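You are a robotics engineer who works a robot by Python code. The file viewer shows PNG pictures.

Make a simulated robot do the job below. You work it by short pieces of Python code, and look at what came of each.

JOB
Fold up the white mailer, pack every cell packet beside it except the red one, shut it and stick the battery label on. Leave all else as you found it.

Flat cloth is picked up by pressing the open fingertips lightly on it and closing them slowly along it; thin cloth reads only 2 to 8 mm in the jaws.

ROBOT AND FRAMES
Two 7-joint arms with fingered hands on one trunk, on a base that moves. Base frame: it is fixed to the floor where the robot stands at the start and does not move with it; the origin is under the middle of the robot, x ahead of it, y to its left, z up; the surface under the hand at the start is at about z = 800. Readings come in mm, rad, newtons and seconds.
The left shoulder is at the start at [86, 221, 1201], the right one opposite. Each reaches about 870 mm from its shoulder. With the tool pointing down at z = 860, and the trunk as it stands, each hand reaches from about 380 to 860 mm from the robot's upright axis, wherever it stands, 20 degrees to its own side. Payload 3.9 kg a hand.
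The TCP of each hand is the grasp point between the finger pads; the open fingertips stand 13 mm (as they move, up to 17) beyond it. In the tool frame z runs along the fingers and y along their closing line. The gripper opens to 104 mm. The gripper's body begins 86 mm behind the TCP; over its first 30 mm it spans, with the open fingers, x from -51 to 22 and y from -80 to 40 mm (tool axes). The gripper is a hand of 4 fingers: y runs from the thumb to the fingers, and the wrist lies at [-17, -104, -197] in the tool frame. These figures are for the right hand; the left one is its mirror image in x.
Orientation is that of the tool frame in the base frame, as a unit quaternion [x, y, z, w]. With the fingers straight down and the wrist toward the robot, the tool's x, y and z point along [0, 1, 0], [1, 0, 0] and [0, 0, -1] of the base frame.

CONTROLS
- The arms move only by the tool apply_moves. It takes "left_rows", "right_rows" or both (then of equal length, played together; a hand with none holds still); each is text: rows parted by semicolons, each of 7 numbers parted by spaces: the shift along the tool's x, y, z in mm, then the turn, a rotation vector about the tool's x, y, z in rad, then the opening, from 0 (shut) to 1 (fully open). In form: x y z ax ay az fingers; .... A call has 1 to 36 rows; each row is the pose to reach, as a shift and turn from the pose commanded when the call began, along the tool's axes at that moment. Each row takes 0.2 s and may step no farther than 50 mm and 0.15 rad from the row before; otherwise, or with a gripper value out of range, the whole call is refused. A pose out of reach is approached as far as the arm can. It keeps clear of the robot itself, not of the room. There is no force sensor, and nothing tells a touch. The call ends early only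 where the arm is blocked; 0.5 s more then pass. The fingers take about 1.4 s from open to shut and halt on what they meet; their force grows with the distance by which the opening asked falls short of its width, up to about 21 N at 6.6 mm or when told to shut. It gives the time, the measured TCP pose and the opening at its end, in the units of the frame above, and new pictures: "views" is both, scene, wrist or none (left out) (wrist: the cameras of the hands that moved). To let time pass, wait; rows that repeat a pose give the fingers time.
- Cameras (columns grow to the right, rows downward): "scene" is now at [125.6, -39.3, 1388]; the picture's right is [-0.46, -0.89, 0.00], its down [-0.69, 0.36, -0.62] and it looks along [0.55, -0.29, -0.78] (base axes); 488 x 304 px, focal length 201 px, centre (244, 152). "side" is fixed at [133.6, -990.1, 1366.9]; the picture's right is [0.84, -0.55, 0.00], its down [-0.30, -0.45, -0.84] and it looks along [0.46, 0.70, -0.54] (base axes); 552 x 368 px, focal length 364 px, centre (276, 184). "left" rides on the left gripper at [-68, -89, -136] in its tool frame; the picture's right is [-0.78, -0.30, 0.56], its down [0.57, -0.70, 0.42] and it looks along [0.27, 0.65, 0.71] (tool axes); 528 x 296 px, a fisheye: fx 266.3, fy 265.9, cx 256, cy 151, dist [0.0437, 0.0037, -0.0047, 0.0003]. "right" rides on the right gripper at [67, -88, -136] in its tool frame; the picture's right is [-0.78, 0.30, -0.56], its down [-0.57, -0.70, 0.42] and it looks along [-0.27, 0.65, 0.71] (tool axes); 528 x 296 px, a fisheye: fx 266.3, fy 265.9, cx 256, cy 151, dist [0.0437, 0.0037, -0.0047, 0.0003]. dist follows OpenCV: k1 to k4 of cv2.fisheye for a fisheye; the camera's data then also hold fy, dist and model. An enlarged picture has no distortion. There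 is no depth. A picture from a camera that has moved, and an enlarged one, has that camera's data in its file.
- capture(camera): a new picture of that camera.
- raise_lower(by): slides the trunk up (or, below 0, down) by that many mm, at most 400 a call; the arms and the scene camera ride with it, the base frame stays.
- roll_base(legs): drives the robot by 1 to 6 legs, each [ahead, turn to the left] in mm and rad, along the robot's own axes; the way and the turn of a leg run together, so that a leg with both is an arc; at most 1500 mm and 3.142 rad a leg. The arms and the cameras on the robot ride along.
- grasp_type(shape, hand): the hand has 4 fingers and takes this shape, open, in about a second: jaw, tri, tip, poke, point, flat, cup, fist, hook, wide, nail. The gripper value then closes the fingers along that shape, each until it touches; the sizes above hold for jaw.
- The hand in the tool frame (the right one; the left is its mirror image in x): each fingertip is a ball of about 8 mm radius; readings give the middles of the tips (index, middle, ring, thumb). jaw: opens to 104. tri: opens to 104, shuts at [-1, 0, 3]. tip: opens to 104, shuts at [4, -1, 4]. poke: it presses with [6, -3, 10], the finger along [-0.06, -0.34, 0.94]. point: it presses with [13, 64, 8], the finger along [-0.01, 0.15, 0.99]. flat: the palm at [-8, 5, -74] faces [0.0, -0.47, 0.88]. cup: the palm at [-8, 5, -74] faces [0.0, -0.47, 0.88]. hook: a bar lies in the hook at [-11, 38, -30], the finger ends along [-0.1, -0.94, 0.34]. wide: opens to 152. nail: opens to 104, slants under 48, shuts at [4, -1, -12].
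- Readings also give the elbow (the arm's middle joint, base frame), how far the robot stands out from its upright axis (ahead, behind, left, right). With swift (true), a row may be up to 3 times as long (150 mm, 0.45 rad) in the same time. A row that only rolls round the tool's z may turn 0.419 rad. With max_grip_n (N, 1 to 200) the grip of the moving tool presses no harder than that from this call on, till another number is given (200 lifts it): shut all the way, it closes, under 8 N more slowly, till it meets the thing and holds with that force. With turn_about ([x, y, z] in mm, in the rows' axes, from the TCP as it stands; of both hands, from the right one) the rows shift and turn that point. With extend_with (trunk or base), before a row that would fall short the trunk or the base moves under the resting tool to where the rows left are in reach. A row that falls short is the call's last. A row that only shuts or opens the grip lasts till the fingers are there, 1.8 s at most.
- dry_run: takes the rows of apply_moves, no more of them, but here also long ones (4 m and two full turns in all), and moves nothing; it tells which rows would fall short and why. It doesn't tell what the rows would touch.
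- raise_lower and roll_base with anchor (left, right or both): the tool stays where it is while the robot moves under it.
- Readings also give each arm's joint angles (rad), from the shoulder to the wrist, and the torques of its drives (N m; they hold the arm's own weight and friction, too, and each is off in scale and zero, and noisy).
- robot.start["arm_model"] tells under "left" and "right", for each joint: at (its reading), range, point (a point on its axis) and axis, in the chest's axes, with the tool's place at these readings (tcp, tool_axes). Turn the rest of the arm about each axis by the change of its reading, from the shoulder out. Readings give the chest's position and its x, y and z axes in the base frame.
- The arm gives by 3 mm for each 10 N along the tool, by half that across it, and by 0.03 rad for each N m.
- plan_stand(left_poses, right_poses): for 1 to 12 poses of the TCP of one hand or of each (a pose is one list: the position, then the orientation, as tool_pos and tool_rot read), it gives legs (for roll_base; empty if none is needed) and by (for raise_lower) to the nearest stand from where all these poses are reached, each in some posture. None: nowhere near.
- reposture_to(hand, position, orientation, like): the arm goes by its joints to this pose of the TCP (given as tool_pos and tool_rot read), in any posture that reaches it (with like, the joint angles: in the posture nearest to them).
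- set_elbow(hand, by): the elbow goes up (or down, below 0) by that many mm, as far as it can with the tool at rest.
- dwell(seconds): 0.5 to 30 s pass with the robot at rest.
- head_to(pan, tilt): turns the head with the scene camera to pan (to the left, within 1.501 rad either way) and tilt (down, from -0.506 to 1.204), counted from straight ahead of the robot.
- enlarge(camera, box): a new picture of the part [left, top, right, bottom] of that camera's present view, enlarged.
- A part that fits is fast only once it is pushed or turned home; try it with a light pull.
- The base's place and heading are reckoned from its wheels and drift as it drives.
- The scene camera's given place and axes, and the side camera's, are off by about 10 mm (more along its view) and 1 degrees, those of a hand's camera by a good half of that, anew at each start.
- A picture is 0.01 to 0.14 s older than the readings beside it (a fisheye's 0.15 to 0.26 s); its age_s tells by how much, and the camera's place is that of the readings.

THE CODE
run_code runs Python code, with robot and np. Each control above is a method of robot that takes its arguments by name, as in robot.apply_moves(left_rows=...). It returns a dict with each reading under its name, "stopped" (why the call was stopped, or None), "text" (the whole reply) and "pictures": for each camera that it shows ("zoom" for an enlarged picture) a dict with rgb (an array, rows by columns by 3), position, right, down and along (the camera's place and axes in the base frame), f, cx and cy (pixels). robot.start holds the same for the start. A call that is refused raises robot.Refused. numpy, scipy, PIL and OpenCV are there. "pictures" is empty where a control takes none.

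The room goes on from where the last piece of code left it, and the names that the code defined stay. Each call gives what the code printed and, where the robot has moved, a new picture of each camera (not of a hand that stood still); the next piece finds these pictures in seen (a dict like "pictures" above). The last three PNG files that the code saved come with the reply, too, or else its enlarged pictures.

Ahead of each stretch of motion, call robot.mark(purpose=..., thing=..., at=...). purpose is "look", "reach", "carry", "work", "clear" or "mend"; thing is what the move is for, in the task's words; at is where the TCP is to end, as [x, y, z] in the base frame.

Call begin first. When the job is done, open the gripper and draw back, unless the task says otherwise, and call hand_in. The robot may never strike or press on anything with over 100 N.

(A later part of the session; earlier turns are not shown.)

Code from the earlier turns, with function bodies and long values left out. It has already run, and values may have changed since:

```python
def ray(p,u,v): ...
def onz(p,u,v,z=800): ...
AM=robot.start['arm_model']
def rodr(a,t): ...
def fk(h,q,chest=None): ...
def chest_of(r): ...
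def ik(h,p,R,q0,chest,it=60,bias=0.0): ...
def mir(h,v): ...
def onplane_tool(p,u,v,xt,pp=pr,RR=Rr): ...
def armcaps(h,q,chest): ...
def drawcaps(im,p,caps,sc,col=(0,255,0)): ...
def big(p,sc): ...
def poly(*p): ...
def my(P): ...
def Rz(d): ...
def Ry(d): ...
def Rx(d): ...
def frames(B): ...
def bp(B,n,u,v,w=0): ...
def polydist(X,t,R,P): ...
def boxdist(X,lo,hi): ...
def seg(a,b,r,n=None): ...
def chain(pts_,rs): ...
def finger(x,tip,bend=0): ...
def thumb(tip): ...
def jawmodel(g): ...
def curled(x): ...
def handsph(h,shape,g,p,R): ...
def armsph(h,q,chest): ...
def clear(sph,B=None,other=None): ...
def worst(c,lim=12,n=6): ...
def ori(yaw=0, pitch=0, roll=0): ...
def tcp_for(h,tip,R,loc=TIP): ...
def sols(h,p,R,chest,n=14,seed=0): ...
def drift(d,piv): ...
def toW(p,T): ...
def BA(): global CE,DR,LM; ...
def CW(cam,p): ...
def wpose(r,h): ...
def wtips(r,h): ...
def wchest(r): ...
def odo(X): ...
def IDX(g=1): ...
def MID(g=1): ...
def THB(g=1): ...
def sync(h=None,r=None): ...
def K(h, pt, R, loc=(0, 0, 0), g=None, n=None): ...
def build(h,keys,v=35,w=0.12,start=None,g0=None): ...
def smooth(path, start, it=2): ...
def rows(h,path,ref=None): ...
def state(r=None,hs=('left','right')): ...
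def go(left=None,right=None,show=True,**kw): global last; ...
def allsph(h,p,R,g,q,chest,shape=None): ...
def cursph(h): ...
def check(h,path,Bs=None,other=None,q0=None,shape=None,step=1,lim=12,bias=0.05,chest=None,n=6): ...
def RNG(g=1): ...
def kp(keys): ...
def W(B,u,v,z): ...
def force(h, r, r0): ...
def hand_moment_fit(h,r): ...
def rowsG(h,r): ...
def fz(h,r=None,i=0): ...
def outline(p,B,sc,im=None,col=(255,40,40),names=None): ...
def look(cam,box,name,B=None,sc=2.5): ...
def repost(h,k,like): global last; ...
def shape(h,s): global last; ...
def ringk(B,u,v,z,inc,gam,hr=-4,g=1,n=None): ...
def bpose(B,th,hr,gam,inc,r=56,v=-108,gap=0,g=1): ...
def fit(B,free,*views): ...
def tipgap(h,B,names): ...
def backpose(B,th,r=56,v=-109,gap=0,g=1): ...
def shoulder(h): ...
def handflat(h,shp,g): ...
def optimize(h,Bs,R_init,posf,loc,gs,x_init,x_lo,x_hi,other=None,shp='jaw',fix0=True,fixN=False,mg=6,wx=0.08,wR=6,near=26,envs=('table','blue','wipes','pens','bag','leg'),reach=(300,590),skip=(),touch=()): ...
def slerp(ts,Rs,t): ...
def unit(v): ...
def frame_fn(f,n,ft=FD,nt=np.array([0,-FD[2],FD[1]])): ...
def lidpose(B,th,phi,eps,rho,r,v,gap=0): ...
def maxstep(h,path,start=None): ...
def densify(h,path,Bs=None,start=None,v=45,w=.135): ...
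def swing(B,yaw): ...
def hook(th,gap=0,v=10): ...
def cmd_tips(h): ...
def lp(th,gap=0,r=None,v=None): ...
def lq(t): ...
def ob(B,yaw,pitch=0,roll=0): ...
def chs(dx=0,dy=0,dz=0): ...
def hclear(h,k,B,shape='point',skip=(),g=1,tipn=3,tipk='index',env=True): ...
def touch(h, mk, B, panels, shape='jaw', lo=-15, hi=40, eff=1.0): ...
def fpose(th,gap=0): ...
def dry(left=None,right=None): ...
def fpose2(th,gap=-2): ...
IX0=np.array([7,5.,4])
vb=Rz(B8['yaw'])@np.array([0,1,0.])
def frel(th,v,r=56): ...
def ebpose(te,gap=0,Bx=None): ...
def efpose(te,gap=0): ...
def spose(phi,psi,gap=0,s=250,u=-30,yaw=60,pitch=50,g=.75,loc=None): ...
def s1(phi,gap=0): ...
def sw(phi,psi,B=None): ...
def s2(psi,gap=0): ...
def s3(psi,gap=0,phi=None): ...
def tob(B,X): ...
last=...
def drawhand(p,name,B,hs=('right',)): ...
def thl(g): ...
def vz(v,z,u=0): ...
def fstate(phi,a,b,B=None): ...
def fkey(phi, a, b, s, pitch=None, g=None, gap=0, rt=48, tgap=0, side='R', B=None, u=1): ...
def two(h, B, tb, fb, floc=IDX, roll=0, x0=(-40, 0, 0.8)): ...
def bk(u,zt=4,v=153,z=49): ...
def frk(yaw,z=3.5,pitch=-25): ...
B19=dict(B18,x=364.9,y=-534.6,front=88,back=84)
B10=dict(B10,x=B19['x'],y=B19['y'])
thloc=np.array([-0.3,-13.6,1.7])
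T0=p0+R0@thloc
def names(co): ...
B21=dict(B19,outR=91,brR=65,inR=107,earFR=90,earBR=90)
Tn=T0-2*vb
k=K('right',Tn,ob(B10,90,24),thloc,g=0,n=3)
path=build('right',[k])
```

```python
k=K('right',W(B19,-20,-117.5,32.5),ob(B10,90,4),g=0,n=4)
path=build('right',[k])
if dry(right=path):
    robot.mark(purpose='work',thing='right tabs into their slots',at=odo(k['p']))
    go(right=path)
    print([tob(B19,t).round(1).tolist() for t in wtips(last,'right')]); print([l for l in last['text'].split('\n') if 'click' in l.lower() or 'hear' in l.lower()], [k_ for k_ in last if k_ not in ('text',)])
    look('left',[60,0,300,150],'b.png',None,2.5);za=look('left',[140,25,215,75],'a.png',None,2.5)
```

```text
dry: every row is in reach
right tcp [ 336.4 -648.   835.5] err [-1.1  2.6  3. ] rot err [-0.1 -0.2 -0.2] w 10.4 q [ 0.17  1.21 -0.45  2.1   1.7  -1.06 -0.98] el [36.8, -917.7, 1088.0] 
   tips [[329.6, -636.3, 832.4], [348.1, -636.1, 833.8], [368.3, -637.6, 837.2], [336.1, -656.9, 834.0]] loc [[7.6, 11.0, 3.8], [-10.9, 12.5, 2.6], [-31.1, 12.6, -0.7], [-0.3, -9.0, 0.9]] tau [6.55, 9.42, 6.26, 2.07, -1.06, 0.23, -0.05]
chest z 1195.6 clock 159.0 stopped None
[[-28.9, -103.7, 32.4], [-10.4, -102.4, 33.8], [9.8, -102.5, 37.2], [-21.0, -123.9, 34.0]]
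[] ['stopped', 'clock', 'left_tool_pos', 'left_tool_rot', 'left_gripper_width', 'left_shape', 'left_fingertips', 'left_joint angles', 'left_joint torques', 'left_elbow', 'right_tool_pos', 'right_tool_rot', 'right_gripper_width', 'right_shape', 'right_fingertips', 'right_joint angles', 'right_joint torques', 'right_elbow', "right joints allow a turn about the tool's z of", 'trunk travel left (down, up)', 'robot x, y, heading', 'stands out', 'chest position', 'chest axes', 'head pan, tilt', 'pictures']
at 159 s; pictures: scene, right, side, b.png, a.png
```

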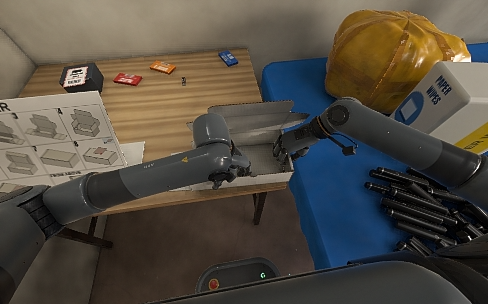

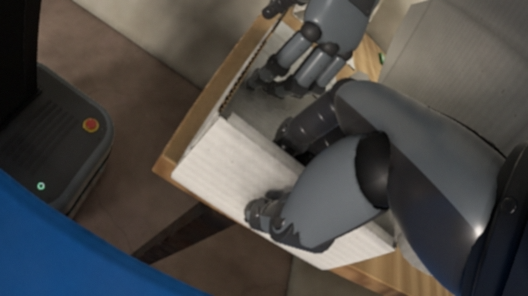

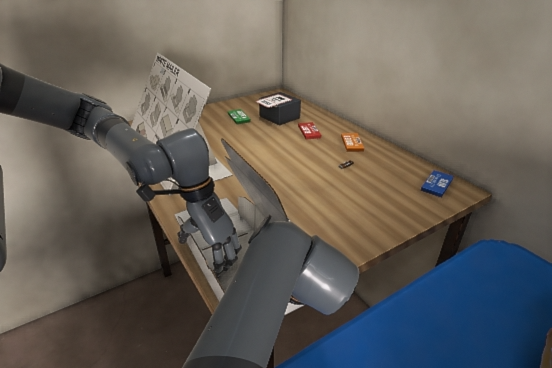

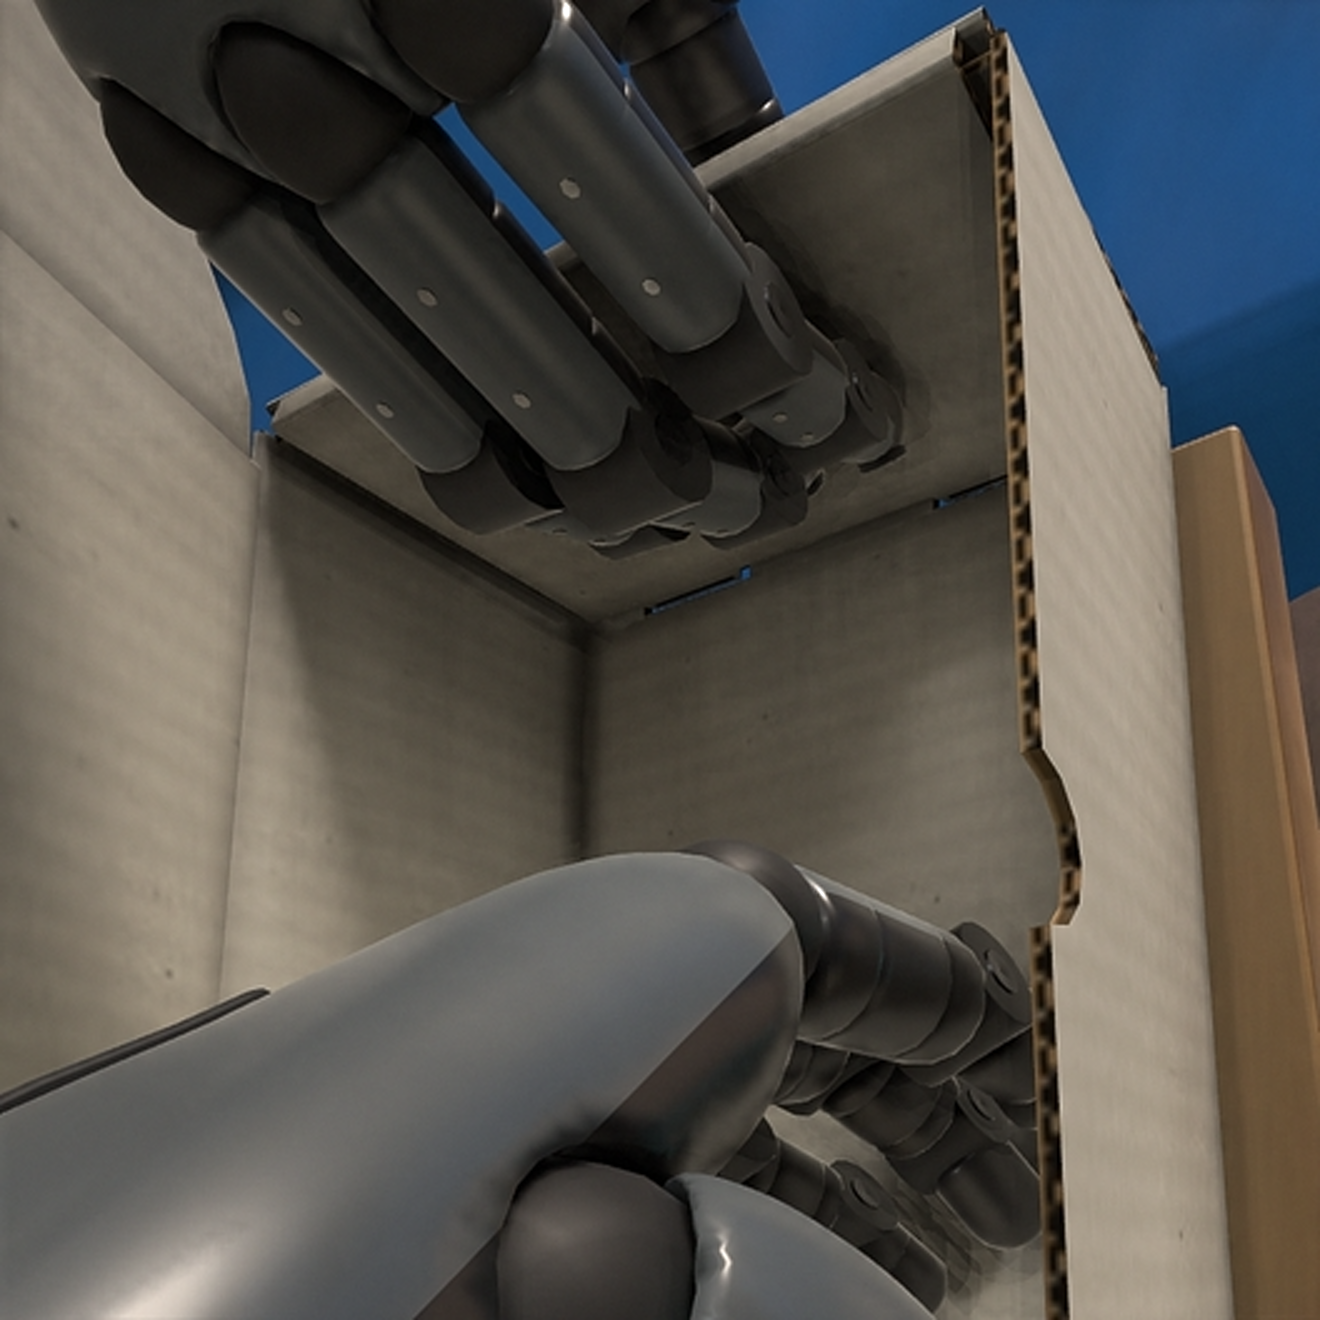

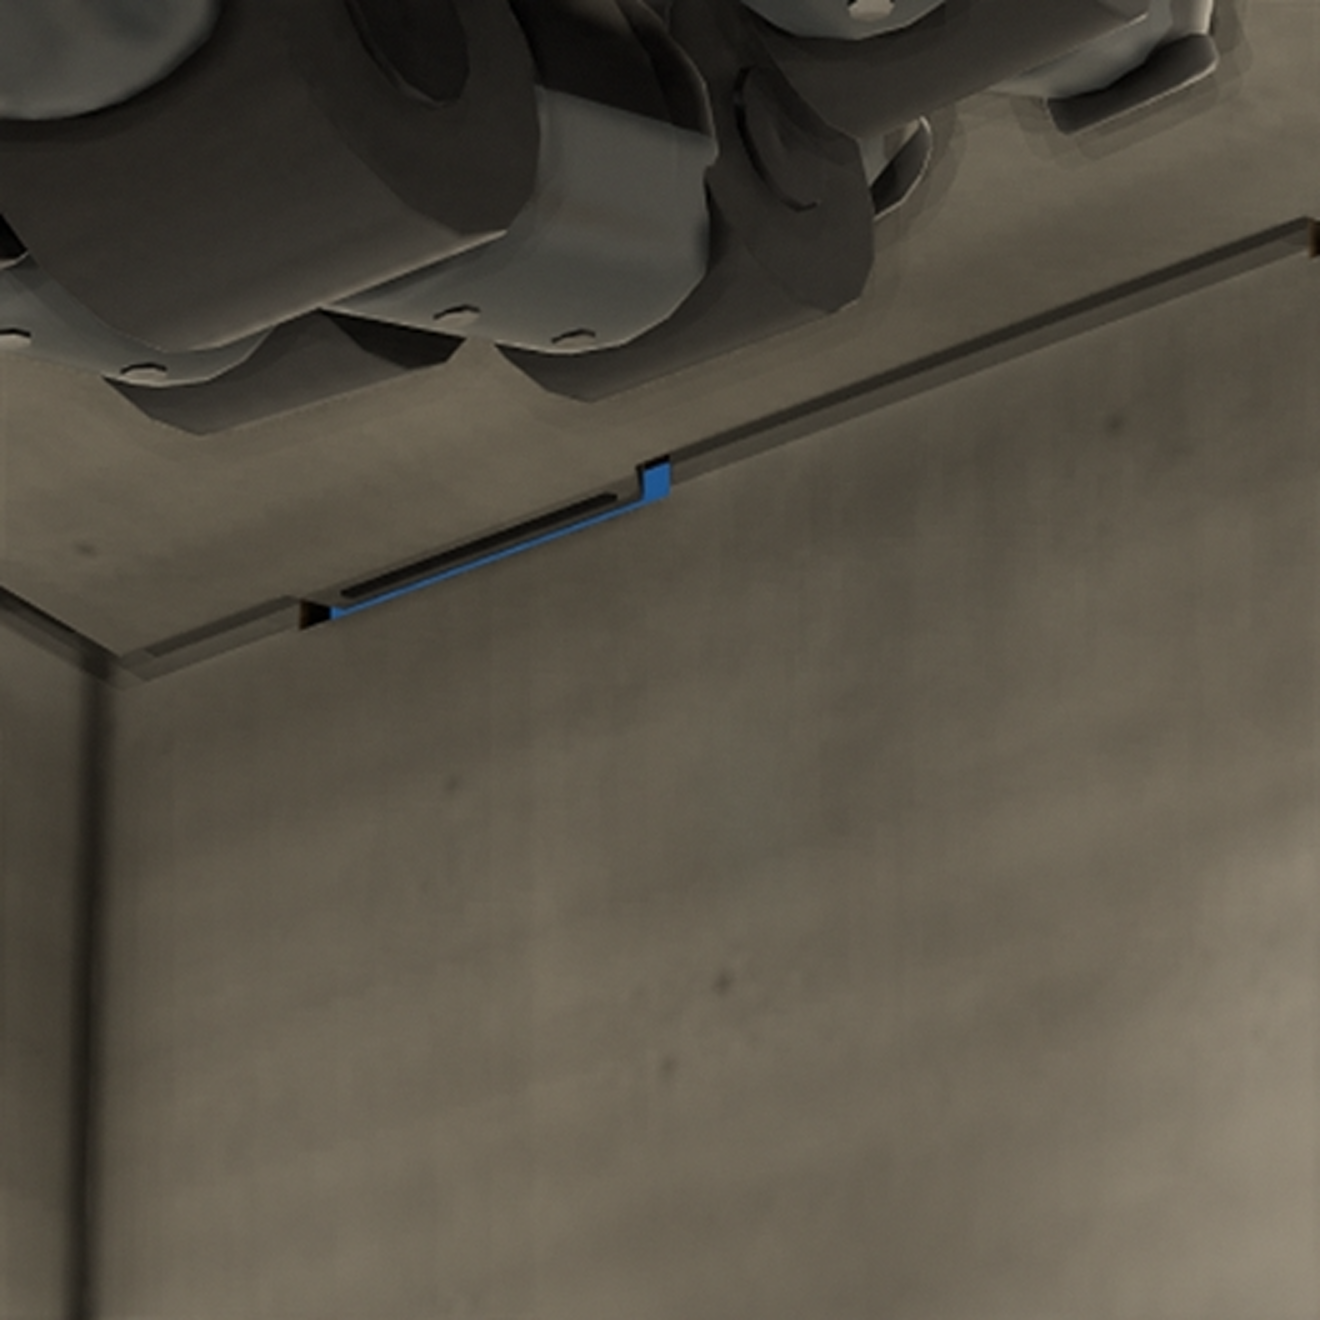

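```python
k=K('right',W(B19,-20,-117,24),ob(B10,90,1),g=0,n=4)
path=build('right',[k])
print(hclear('right',dict(k,g=.08),B21,'jaw',tipn=3)[:8])
if dry(right=path):
    robot.mark(purpose='work',thing='right tabs into their slots',at=odo(k['p']))
    go(right=path)
    print([tob(B19,t).round(1).tolist() for t in wtips(last,'right')]); print([l for l in last['text'].split('\n') if 'click' in l.lower() or 'hear' in l.lower()])
    look('left',[60,0,300,150],'b.png',None,2.5);za=look('left',[140,25,215,75],'a.png',None,2.5)
```

```text
[(-9.7, 'mid', 'inR'), (-0.1, 'ring', 'earBR'), (-0.0, 'mid', 'earFR'), (1.2, 'thumb', 'outR'), (5.4, 'palm', 'dustR'), (9.0, 'mid', 'base'), (12.4, 'mid', 'table'), (13.3, 'index', 'brR')]
dry: every row is in reach
right tcp [ 338.2 -647.5  834.4] err [ 0.6  2.6 10.4] rot err [ 0.5 -0.5 -0.1] w 11.9 q [ 0.2   1.2  -0.48  2.11  1.64 -1.07 -0.93] el [43.5, -917.0, 1087.8] 
   tips [[331.4, -635.9, 830.8], [349.8, -635.9, 832.5], [370.0, -636.9, 835.7], [337.9, -656.4, 833.3]] loc [[7.6, 11.0, 3.8], [-10.8, 12.2, 2.3], [-31.1, 12.6, -0.7], [-0.3, -9.0, 0.9]] tau [2.76, 8.06, 1.84, 0.5, -1.14, -0.16, -0.16]
chest z 1195.4 clock 160.0 stopped None
[[-27.1, -103.2, 30.8], [-8.7, -102.1, 32.5], [11.6, -101.8, 35.7], [-19.3, -123.3, 33.3]]
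[]
at 160 s; pictures: scene, side, b.png, a.png
```

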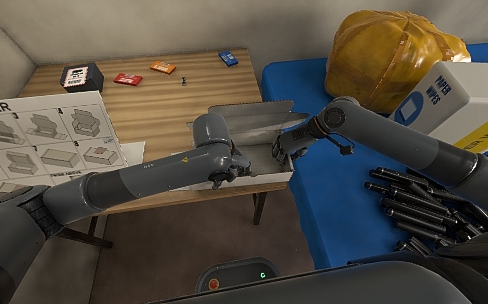

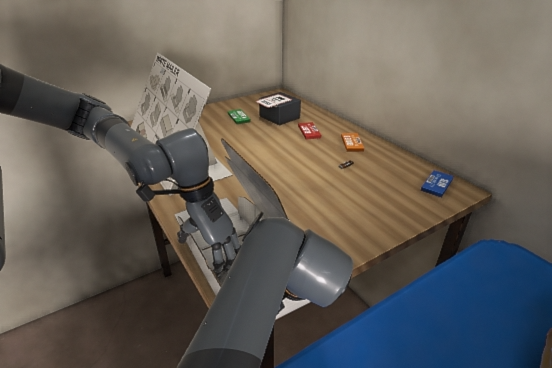

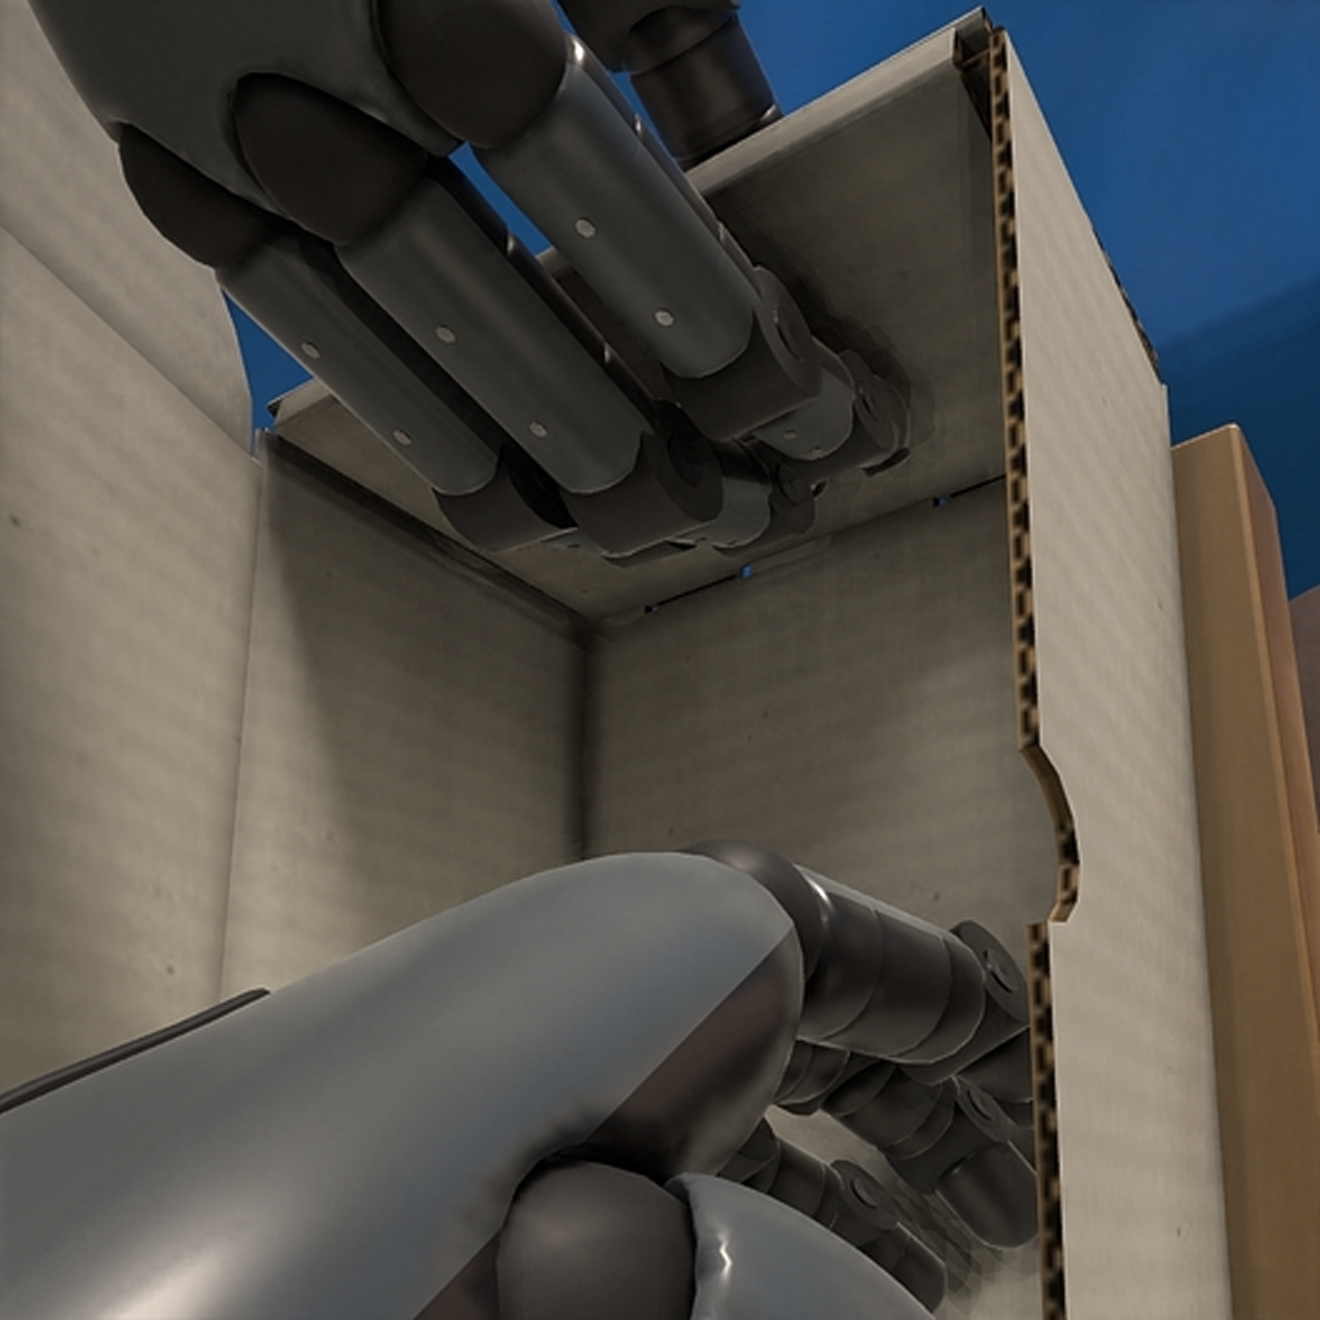

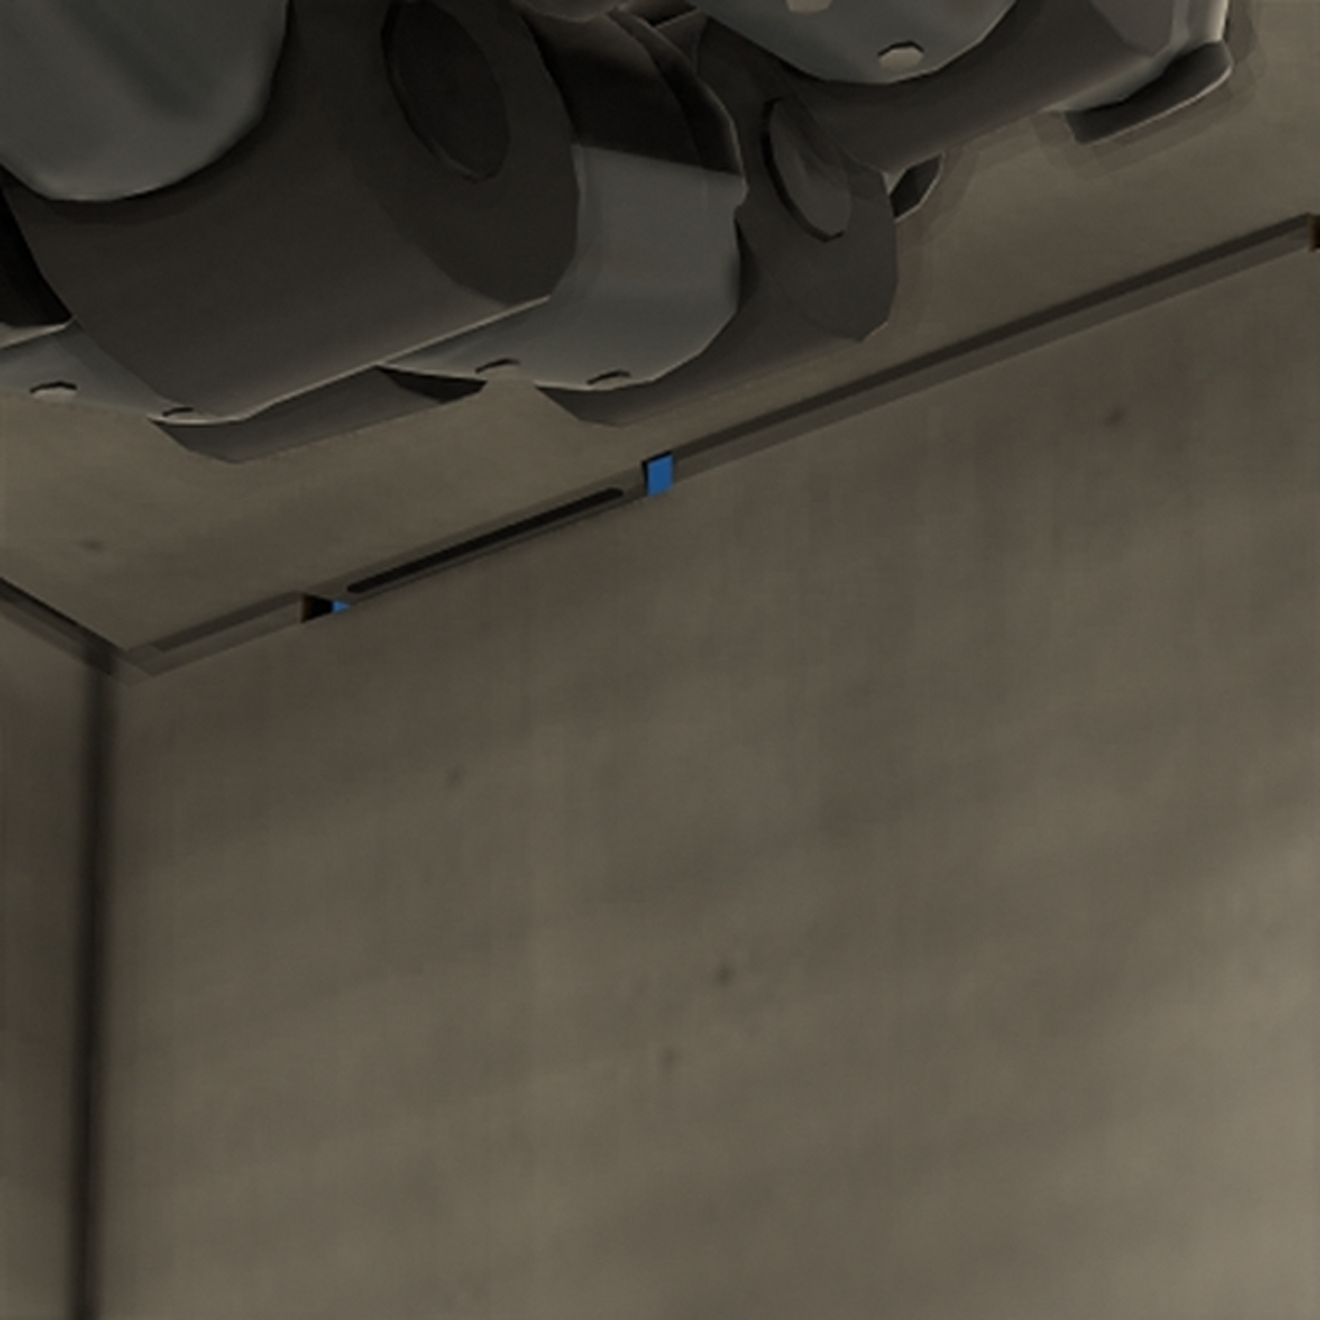

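```python
za=look('right',[190,85,270,165],'a.png',None,2.5)
zb=look('right',[140,80,420,290],'b.png',None,2.5)
zc=look('scene',[260,130,320,190],'c.png',None,2.5)
```

```text
at 160 s; pictures: a.png, b.png, c.png
```

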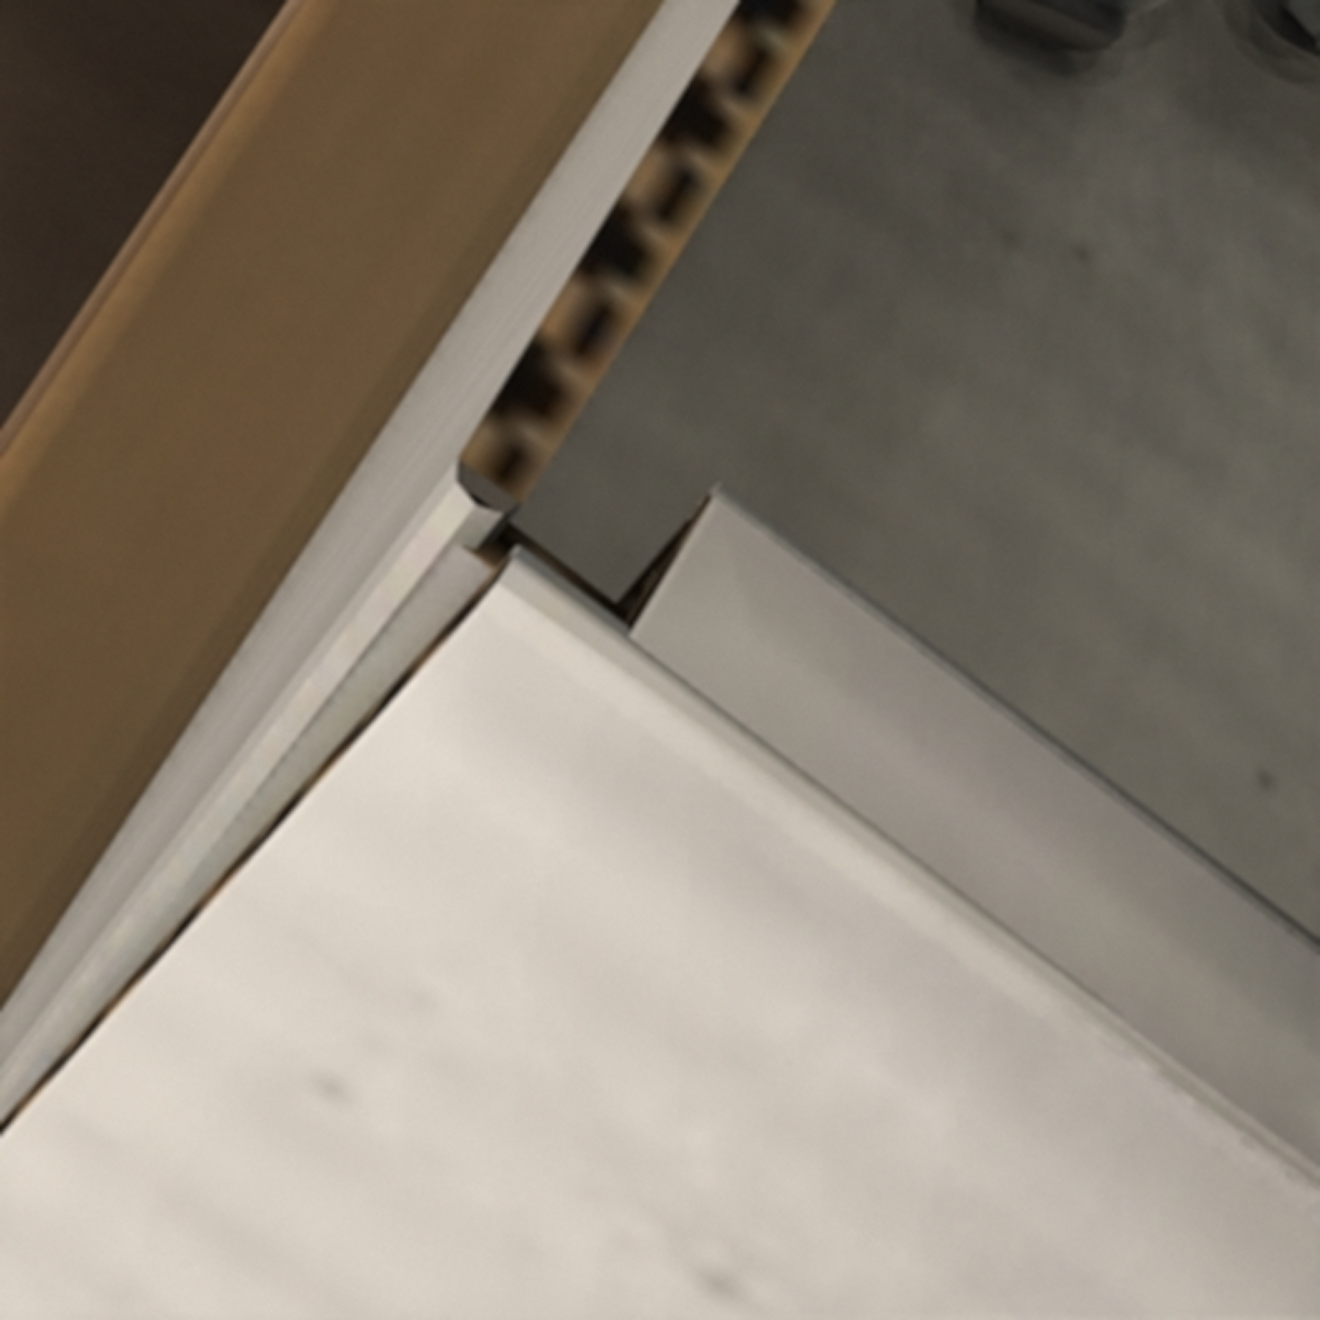

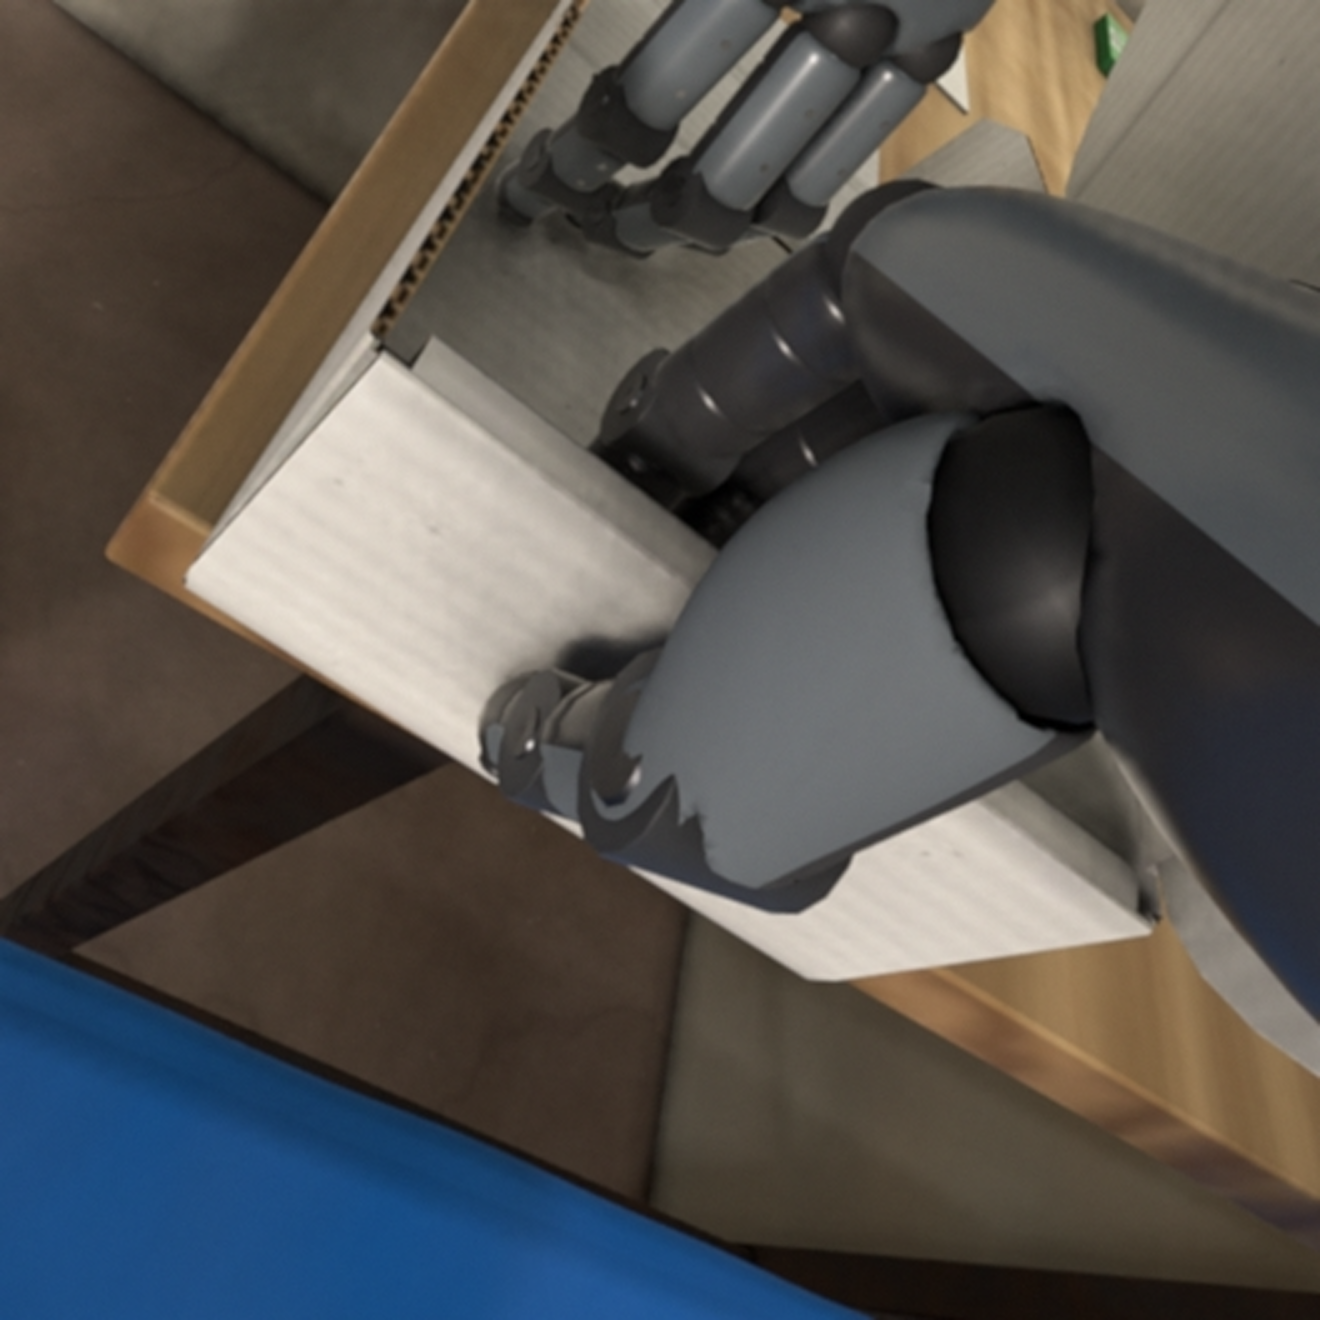

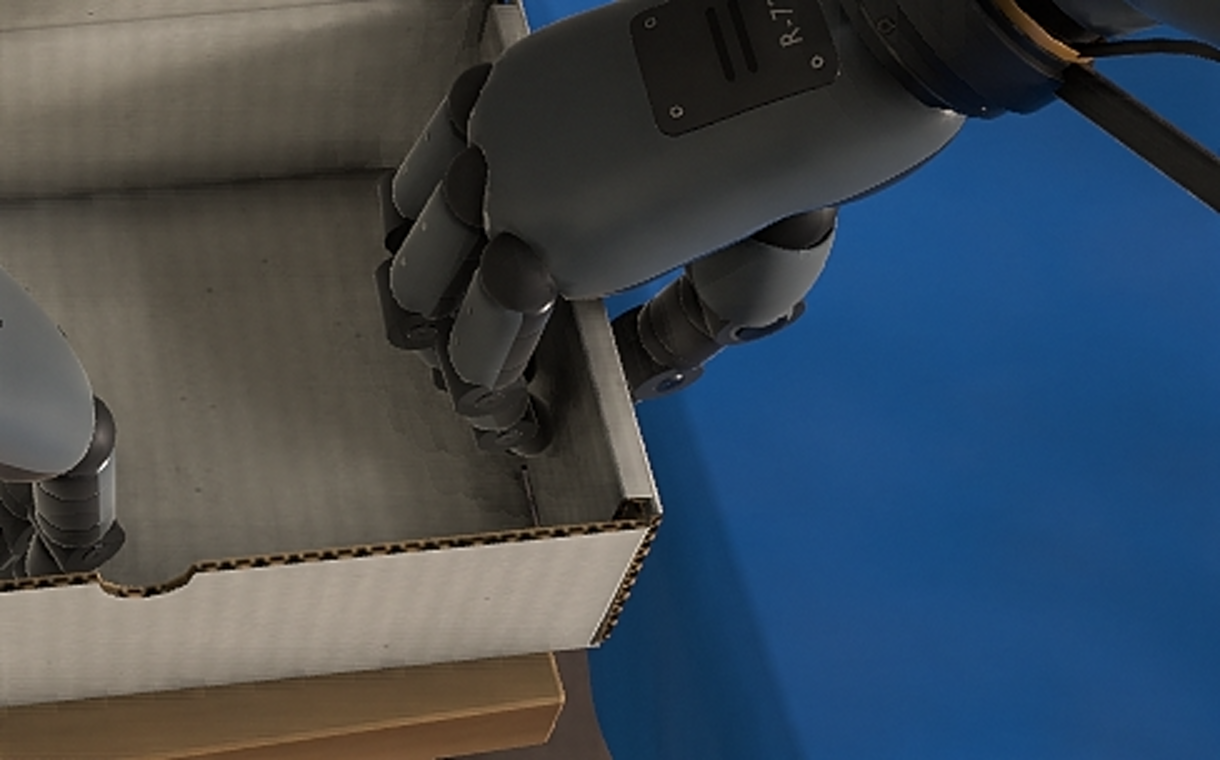

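```python
def onu(p,px,B,u):
    o,d=ray(p,px[0]/p['sc'],px[1]/p['sc']);ob_,db=tob(B,o),Rz(-B['yaw'])@d
    return ob_+db*(u-ob_[0])/db[0]
def onv(p,px,B,v):
    o,d=ray(p,px[0]/p['sc'],px[1]/p['sc']);ob_,db=tob(B,o),Rz(-B['yaw'])@d
    return ob_+db*(v-ob_[1])/db[1]
def onzb(p,px,B,z):
    return tob(B,onz(p,px[0]/p['sc'],px[1]/p['sc'],800+z))
print(tob(B19,za['position']))
for px in ((630,635),(715,492),(718,484),(515,550),(500,582),(462,465),(520,503)):
    print(px,onzb(za,px,B19,74).round(1),onu(za,px,B19,-73).round(1))
```

```text
[ -87.45 -206.29  165.84]
(630, 635) [ -71.8 -115.6   74. ] [ -73.  -122.8   81.2]
(715, 492) [ -71.7 -108.3   74. ] [ -73.  -116.4   81.6]
(718, 484) [ -71.7 -107.9   74. ] [ -73.  -115.8   81.4]
(515, 550) [ -76.  -115.7   74. ] [-73.  -91.5  49.5]
(500, 582) [ -75.9 -117.1   74. ] [-73.  -94.5  50.8]
(462, 465) [ -78.7 -114.2   74. ] [-73.  -53.8  13.9]
(520, 503) [ -76.7 -113.9   74. ] [-73.  -82.7  42.9]
at 160 s; pictures: none, as the robot has not moved
```

```python
BR=dict(outR=90,brR=90,inR=90,earFR=90,earBR=90,front=87,back=85,lid=28)
def mkB(x,y,yaw,**kw): return dict(BR,x=x,y=y,yaw=yaw,**kw)
def ebL(B,te,gap=0,yw=(84,78,69,60,52),pt=(46,47,48,48,48),z=827):
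    I=lambda a:float(np.interp(te,[0,45,90,135,155],a))
    Bx=dict(B,earBL=te)
    p=bp(Bx,'earBL',102,114.5+I([54,54,55,57,57]),-(9+gap));p[2]=z
    return K('left',p,ob(B,-I(yw),I(pt)),IX0,g=0,n=1),Bx
def efL(B,te,gap=0,yw=(68,74,82,90,95),pt=(52,52,52,50,48),g=.75,uu=-101):
    I=lambda a:float(np.interp(te,[0,45,90,135,155],a))
    Bx=dict(B,earFL=te)
    p=bp(Bx,'earFL',uu,114.5+55,-(9+gap))
    return K('left',p,ob(B,-I(yw),I(pt)),THB(g),g=g,n=1),Bx
ch=wchest(last)
for BT in (mkB(385,-488,25),mkB(370,-500,18)):
    print(BT['x'],BT['y'],BT['yaw'],'flap corner',bp(BT,'inL',-70,265.5).round(),bp(BT,'inL',70,265.5).round(),'FR',W(BT,-77,-120,0).round())
    q=np.array(last['left_joint angles'])
    for te in (0,12,45,90,135,150):
        k,Bx=ebL(BT,te);q,e=ik('left',k['p'],k['R'],q,ch,bias=.05)
        print(' eb',te,q.round(1),round(e),worst(clear(allsph('left',k['p'],k['R'],0,q,ch,'jaw'),Bx),25))
    for te in (0,45,90,135,150):
        k,Bx=efL(dict(BT,earBL=70),te);q,e=ik('left',k['p'],k['R'],q,ch,bias=.05)
        print(' ef',te,q.round(1),round(e),worst(clear(allsph('left',k['p'],k['R'],.75,q,ch,'jaw'),Bx),25))
    q=np.array(last['right_joint angles'])
    for nm,k in (('pinch',K('right',W(BT,-20,-116,34),ob(BT,90,2),g=0.05)),('hook',K('right',W(BT,-10,40,11),ob(BT,85,18),THB(.7),g=.7)),('hold',K('right',W(BT,-10,-40,11),ob(BT,80,0),THB(.7),g=.7))):
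        q,e=ik('right',k['p'],k['R'],q,ch,bias=.05)
        print(' R',nm,q.round(1),round(e),worst(clear(allsph('right',k['p'],k['R'],k['g'],q,ch,'jaw'),dict(BT,earBL=90,earFL=90)),25))
print(AM['left']['lo'],AM['left']['hi'],AM['right']['lo'],AM['right']['hi'])
```

```text
385 -488 25 flap corner [ 209. -277.  802.] [ 336. -218.  802.] FR [ 366. -629.  800.]
 eb 0 [ 0.5  1.3 -1.4  1.9  0.8  0.6  0.1] 0 palm/card:-12 index/earBL:-7 wrist/card:-0 thumb/earBL:4 thumb/table:10 thumb/outL:13
 eb 12 [ 0.5  1.3 -1.4  1.9  0.8  0.6  0. ] 0 index/earBL:-5 palm/card:0 thumb/outL:7 thumb/earBL:7 thumb/brL:10 thumb/table:10
 eb 45 [ 0.3  1.3 -1.2  2.1  1.   0.5 -0.2] 0 index/earBL:-3 thumb/outL:7 thumb/brL:9 thumb/inL:9 thumb/table:9 thumb/earBL:11
 eb 90 [-0.   1.1 -0.9  2.2  1.5  0.3 -0.9] 0 index/earBL:-3 mid/earBL:4 thumb/outL:6 thumb/table:9 thumb/earBL:11 ring/earBL:13
 eb 135 [ 0.1  1.  -0.9  2.2  2.1  0.4 -1.4] 0 ring/earBL:-9 mid/earBL:-7 index/earBL:-3 palm/earFL:3 ring/back:5 thumb/earBL:6
 eb 150 [ 0.1  0.9 -0.9  2.2  2.2  0.5 -1.5] 0 ring/earBL:-10 mid/earBL:-9 palm/earFL:-7 index/earBL:-3 ring/back:-3 ring/lid:1
 ef 0 [-0.2  1.2 -0.9  2.5  1.5  0.4 -1.1] 0 thumb/earFL:-2 thumb/outL:16 index/front:18 index/earFL:21 thumb/brL:24
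 ef 45 [-0.1  1.2 -0.9  2.4  1.4  0.4 -0.8] 0 thumb/earFL:-2 thumb/outL:16 thumb/table:19
 ef 90 [ 0.2  1.1 -1.1  2.3  1.2  0.3 -0.5] 0 thumb/earFL:-2 thumb/outL:18 thumb/base:18 thumb/table:20 thumb/earBL:23 ring/lid:24
 ef 135 [ 0.4  1.1 -1.2  2.2  1.1  0.2 -0.4] 0 thumb/earFL:-2 thumb/base:17 thumb/table:20
 ef 150 [ 0.4  1.  -1.3  2.2  1.   0.2 -0.3] 0 thumb/earFL:-2 thumb/base:16 thumb/table:19 thumb/front:23 index/front:25
 R pinch [ 0.7  0.9 -0.7  1.6  1.8 -1.5 -1.4] 0 ring/inR:-3 mid/inR:-3 index/inR:-3 thumb/outR:-2 ring/earBR:-1 mid/earFR:-0
 R hook [ 0.6  0.6 -0.8  1.8  1.7 -1.2 -1.1] 0 wrist/lid:-13 wrist/tuck:-9 wrist/dustR:-8 fore/tuck:-6 ring/earBL:-6 mid/earBL:-5
 R hold [ 0.7  0.8 -0.9  1.8  1.5 -1.2 -0.9] 0 wrist/tuck:-25 wrist/lid:-24 wrist/dustR:-22 fore/tuck:-4 index/base:-3 mid/base:-3
370 -500 18 flap corner [ 221. -269.  802.] [ 355. -226.  802.] FR [ 334. -638.  800.]
 eb 0 [ 0.8  1.3 -1.7  1.8  0.8  0.7  0.2] 0 palm/card:-33 wrist/card:-24 index/earBL:-7 thumb/earBL:4 thumb/table:10 thumb/outL:13
 eb 12 [ 0.7  1.3 -1.7  1.9  0.8  0.7  0.1] 0 palm/card:-20 wrist/card:-11 index/earBL:-5 thumb/outL:7 thumb/earBL:7 thumb/brL:10
 eb 45 [ 0.6  1.3 -1.5  2.   1.   0.6 -0.1] 0 index/earBL:-3 thumb/outL:7 thumb/brL:9 thumb/inL:9 thumb/table:9 thumb/earBL:11
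 eb 90 [ 0.3  1.2 -1.2  2.2  1.4  0.5 -0.6] 0 index/earBL:-3 mid/earBL:4 thumb/outL:6 thumb/table:9 thumb/earBL:11 ring/earBL:13
 eb 135 [ 0.3  1.1 -1.1  2.2  2.   0.4 -1.2] 0 ring/earBL:-9 mid/earBL:-7 index/earBL:-3 palm/earFL:3 ring/back:5 thumb/earBL:6
 eb 150 [ 0.3  1.  -1.1  2.1  2.1  0.6 -1.3] 0 ring/earBL:-10 mid/earBL:-9 palm/earFL:-7 index/earBL:-3 ring/back:-3 ring/lid:1
 ef 0 [ 0.   1.3 -1.1  2.4  1.4  0.5 -0.8] 0 thumb/earFL:-2 thumb/outL:16 index/front:18 index/earFL:21 thumb/brL:24
 ef 45 [ 0.2  1.3 -1.2  2.3  1.2  0.5 -0.5] 0 thumb/earFL:-2 thumb/outL:16 thumb/table:19
 ef 90 [ 0.4  1.2 -1.3  2.2  1.   0.4 -0.3] 0 thumb/earFL:-2 thumb/outL:18 thumb/base:18 thumb/table:20 thumb/earBL:23 ring/lid:24
 ef 135 [ 0.6  1.1 -1.4  2.1  0.9  0.4 -0.1] 0 thumb/earFL:-2 thumb/base:17 thumb/table:20
 ef 150 [ 0.6  1.1 -1.5  2.1  0.8  0.3 -0. ] 0 thumb/earFL:-2 thumb/base:16 thumb/table:19 thumb/front:23 index/front:25
 R pinch [ 0.5  1.  -0.7  1.8  1.7 -1.4 -1.3] 0 ring/inR:-3 mid/inR:-3 index/inR:-3 thumb/outR:-2 ring/earBR:-1 mid/earFR:-0
 R hook [ 0.5  0.7 -0.8  1.9  1.6 -1.1 -1. ] 0 wrist/lid:-14 wrist/dustR:-9 wrist/tuck:-7 ring/earBL:-6 mid/earBL:-5 index/earFL:-3
 R hold [ 0.6  0.8 -0.9  1.9  1.4 -1.1 -0.8] 0 wrist/tuck:-26 wrist/lid:-26 wrist/dustR:-23 index/base:-3 mid/base:-3 thumb/base:-2
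[-1.15 -0.4  -2.57  0.03 -2.86 -2.01 -3.  ] [2.97 2.57 2.57 2.51 2.86 2.01 3.  ] [-1.15 -0.4  -2.57  0.03 -2.86 -2.01 -3.  ] [2.97 2.57 2.57 2.51 2.86 2.01 3.  ]
at 160 s; pictures: none, as the robot has not moved
```

```python
for BT in (mkB(385,-488,25),mkB(375,-493,28),mkB(368,-495,25)):
    print(BT['x'],BT['y'],BT['yaw'],'flap corner',bp(BT,'inL',-70,265.5).round(),'FL',W(BT,-77,120,0).round(),'FR',W(BT,-77,-120,0).round())
    q=np.array([.5,1.3,-1.4,1.9,.8,.6,0])
    for yw in (84,74,66):
        for pt in (38,46):
            mk_=lambda gp:ebL(BT,12,gp,yw=(yw,)*5,pt=(pt,)*5)[0]
            gp=touch('left',mk_,dict(BT,earBL=12),['earBL'])
            k=mk_(gp+8);q,e=ik('left',k['p'],k['R'],q,ch,bias=.05)
            print('  ',yw,pt,'gap',round(gp,1),q.round(1),round(e),worst(clear(allsph('left',k['p'],k['R'],0,q,ch,'jaw'),dict(BT,earBL=12)),35,7))
```

```text
385 -488 25 flap corner [ 209. -277.  802.] FL [ 265. -412.  800.] FR [ 366. -629.  800.]
   84 38 gap 5.4 [ 0.6  1.4 -1.4  2.   0.8  0.4  0.2] 0 palm/card:-6 index/earBL:7 wrist/card:7 thumb/table:11 thumb/outL:15 thumb/brL:18 thumb/inL:19
   84 46 gap 4.2 [ 0.5  1.3 -1.4  1.9  0.8  0.6  0.1] 0 palm/card:-11 wrist/card:0 index/earBL:7 thumb/table:10 thumb/outL:13 thumb/inL:16 thumb/brL:16
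   74 38 gap 5.9 [ 0.2  1.3 -1.   2.1  1.2  0.2 -0.3] 0 index/earBL:7 thumb/table:11 palm/card:12 thumb/outL:14 thumb/brL:17 thumb/inL:17 thumb/earBL:19
   74 46 gap 5.6 [ 0.3  1.3 -1.2  2.   1.1  0.5 -0.2] 0 index/earBL:7 palm/card:7 thumb/table:10 thumb/outL:13 thumb/inL:13 thumb/brL:15 thumb/earBL:19
   66 38 gap 6.3 [ 0.2  1.3 -0.8  2.2  2.   0.2 -1. ] 0 index/earBL:7 thumb/table:11 thumb/outL:13 thumb/brL:16 thumb/inL:16 thumb/earBL:16 index/table:21
   66 46 gap 6.7 [-0.   1.2 -0.8  2.1  1.3  0.3 -0.5] 0 index/earBL:7 thumb/table:10 thumb/inL:12 thumb/outL:12 thumb/brL:14 thumb/earBL:17 palm/card:20
375 -493 28 flap corner [ 189. -291.  802.] FL [ 251. -423.  800.] FR [ 363. -635.  800.]
   84 38 gap 5.4 [ 0.4  1.4 -1.3  2.1  1.   0.4 -0. ] 0 index/earBL:7 thumb/table:11 thumb/outL:15 palm/card:17 thumb/brL:18 thumb/inL:19 index/outL:20
   84 46 gap 4.2 [ 0.4  1.3 -1.3  2.   0.9  0.6 -0. ] 0 index/earBL:7 thumb/table:10 palm/card:12 thumb/outL:13 thumb/inL:16 thumb/brL:16 thumb/earBL:20
   74 38 gap 5.9 [ 0.1  1.3 -0.8  2.2  1.7  0.2 -0.7] 0 index/earBL:7 thumb/table:11 thumb/outL:14 thumb/brL:17 thumb/inL:17 thumb/earBL:19 index/outL:20
   74 46 gap 5.6 [ 0.1  1.3 -1.   2.1  1.2  0.4 -0.3] 0 index/earBL:7 thumb/table:10 thumb/outL:13 thumb/inL:13 thumb/brL:15 thumb/earBL:19 index/outL:20
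   66 38 gap 6.3 [ 0.1  1.3 -0.8  2.2  2.2  0.3 -1.2] 0 index/earBL:7 thumb/table:11 thumb/outL:13 thumb/brL:16 thumb/inL:16 thumb/earBL:16 index/table:21
   66 46 gap 6.7 [-0.1  1.2 -0.7  2.2  1.5  0.3 -0.8] 0 index/earBL:7 thumb/table:10 thumb/inL:12 thumb/outL:12 thumb/brL:14 thumb/earBL:17 index/table:21
368 -495 25 flap corner [ 192. -284.  802.] FL [ 248. -419.  800.] FR [ 349. -636.  800.]
   84 38 gap 5.4 [ 0.5  1.4 -1.4  2.   0.8  0.4  0.1] 0 index/earBL:7 palm/card:8 thumb/table:11 thumb/outL:15 thumb/brL:18 thumb/inL:19 index/outL:20
   84 46 gap 4.2 [ 0.5  1.3 -1.4  1.9  0.8  0.6  0.1] 0 palm/card:3 index/earBL:7 thumb/table:10 thumb/outL:13 wrist/card:15 thumb/inL:16 thumb/brL:16
   74 38 gap 5.9 [ 0.2  1.3 -0.9  2.2  1.3  0.2 -0.4] 0 index/earBL:7 thumb/table:11 thumb/outL:14 thumb/brL:17 thumb/inL:17 thumb/earBL:19 index/outL:20
   74 46 gap 5.6 [ 0.2  1.3 -1.1  2.1  1.1  0.5 -0.3] 0 index/earBL:7 thumb/table:10 thumb/outL:13 thumb/inL:13 thumb/brL:15 thumb/earBL:19 index/outL:20
   66 38 gap 6.3 [ 0.1  1.3 -0.9  2.2  2.1  0.2 -1.1] 0 index/earBL:7 thumb/table:11 thumb/outL:13 thumb/brL:16 thumb/inL:16 thumb/earBL:16 index/table:21
   66 46 gap 6.7 [-0.1  1.2 -0.8  2.2  1.3  0.3 -0.6] 0 index/earBL:7 thumb/table:10 thumb/inL:12 thumb/outL:12 thumb/brL:14 thumb/earBL:17 index/table:21
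at 160 s; pictures: none, as the robot has not moved
```

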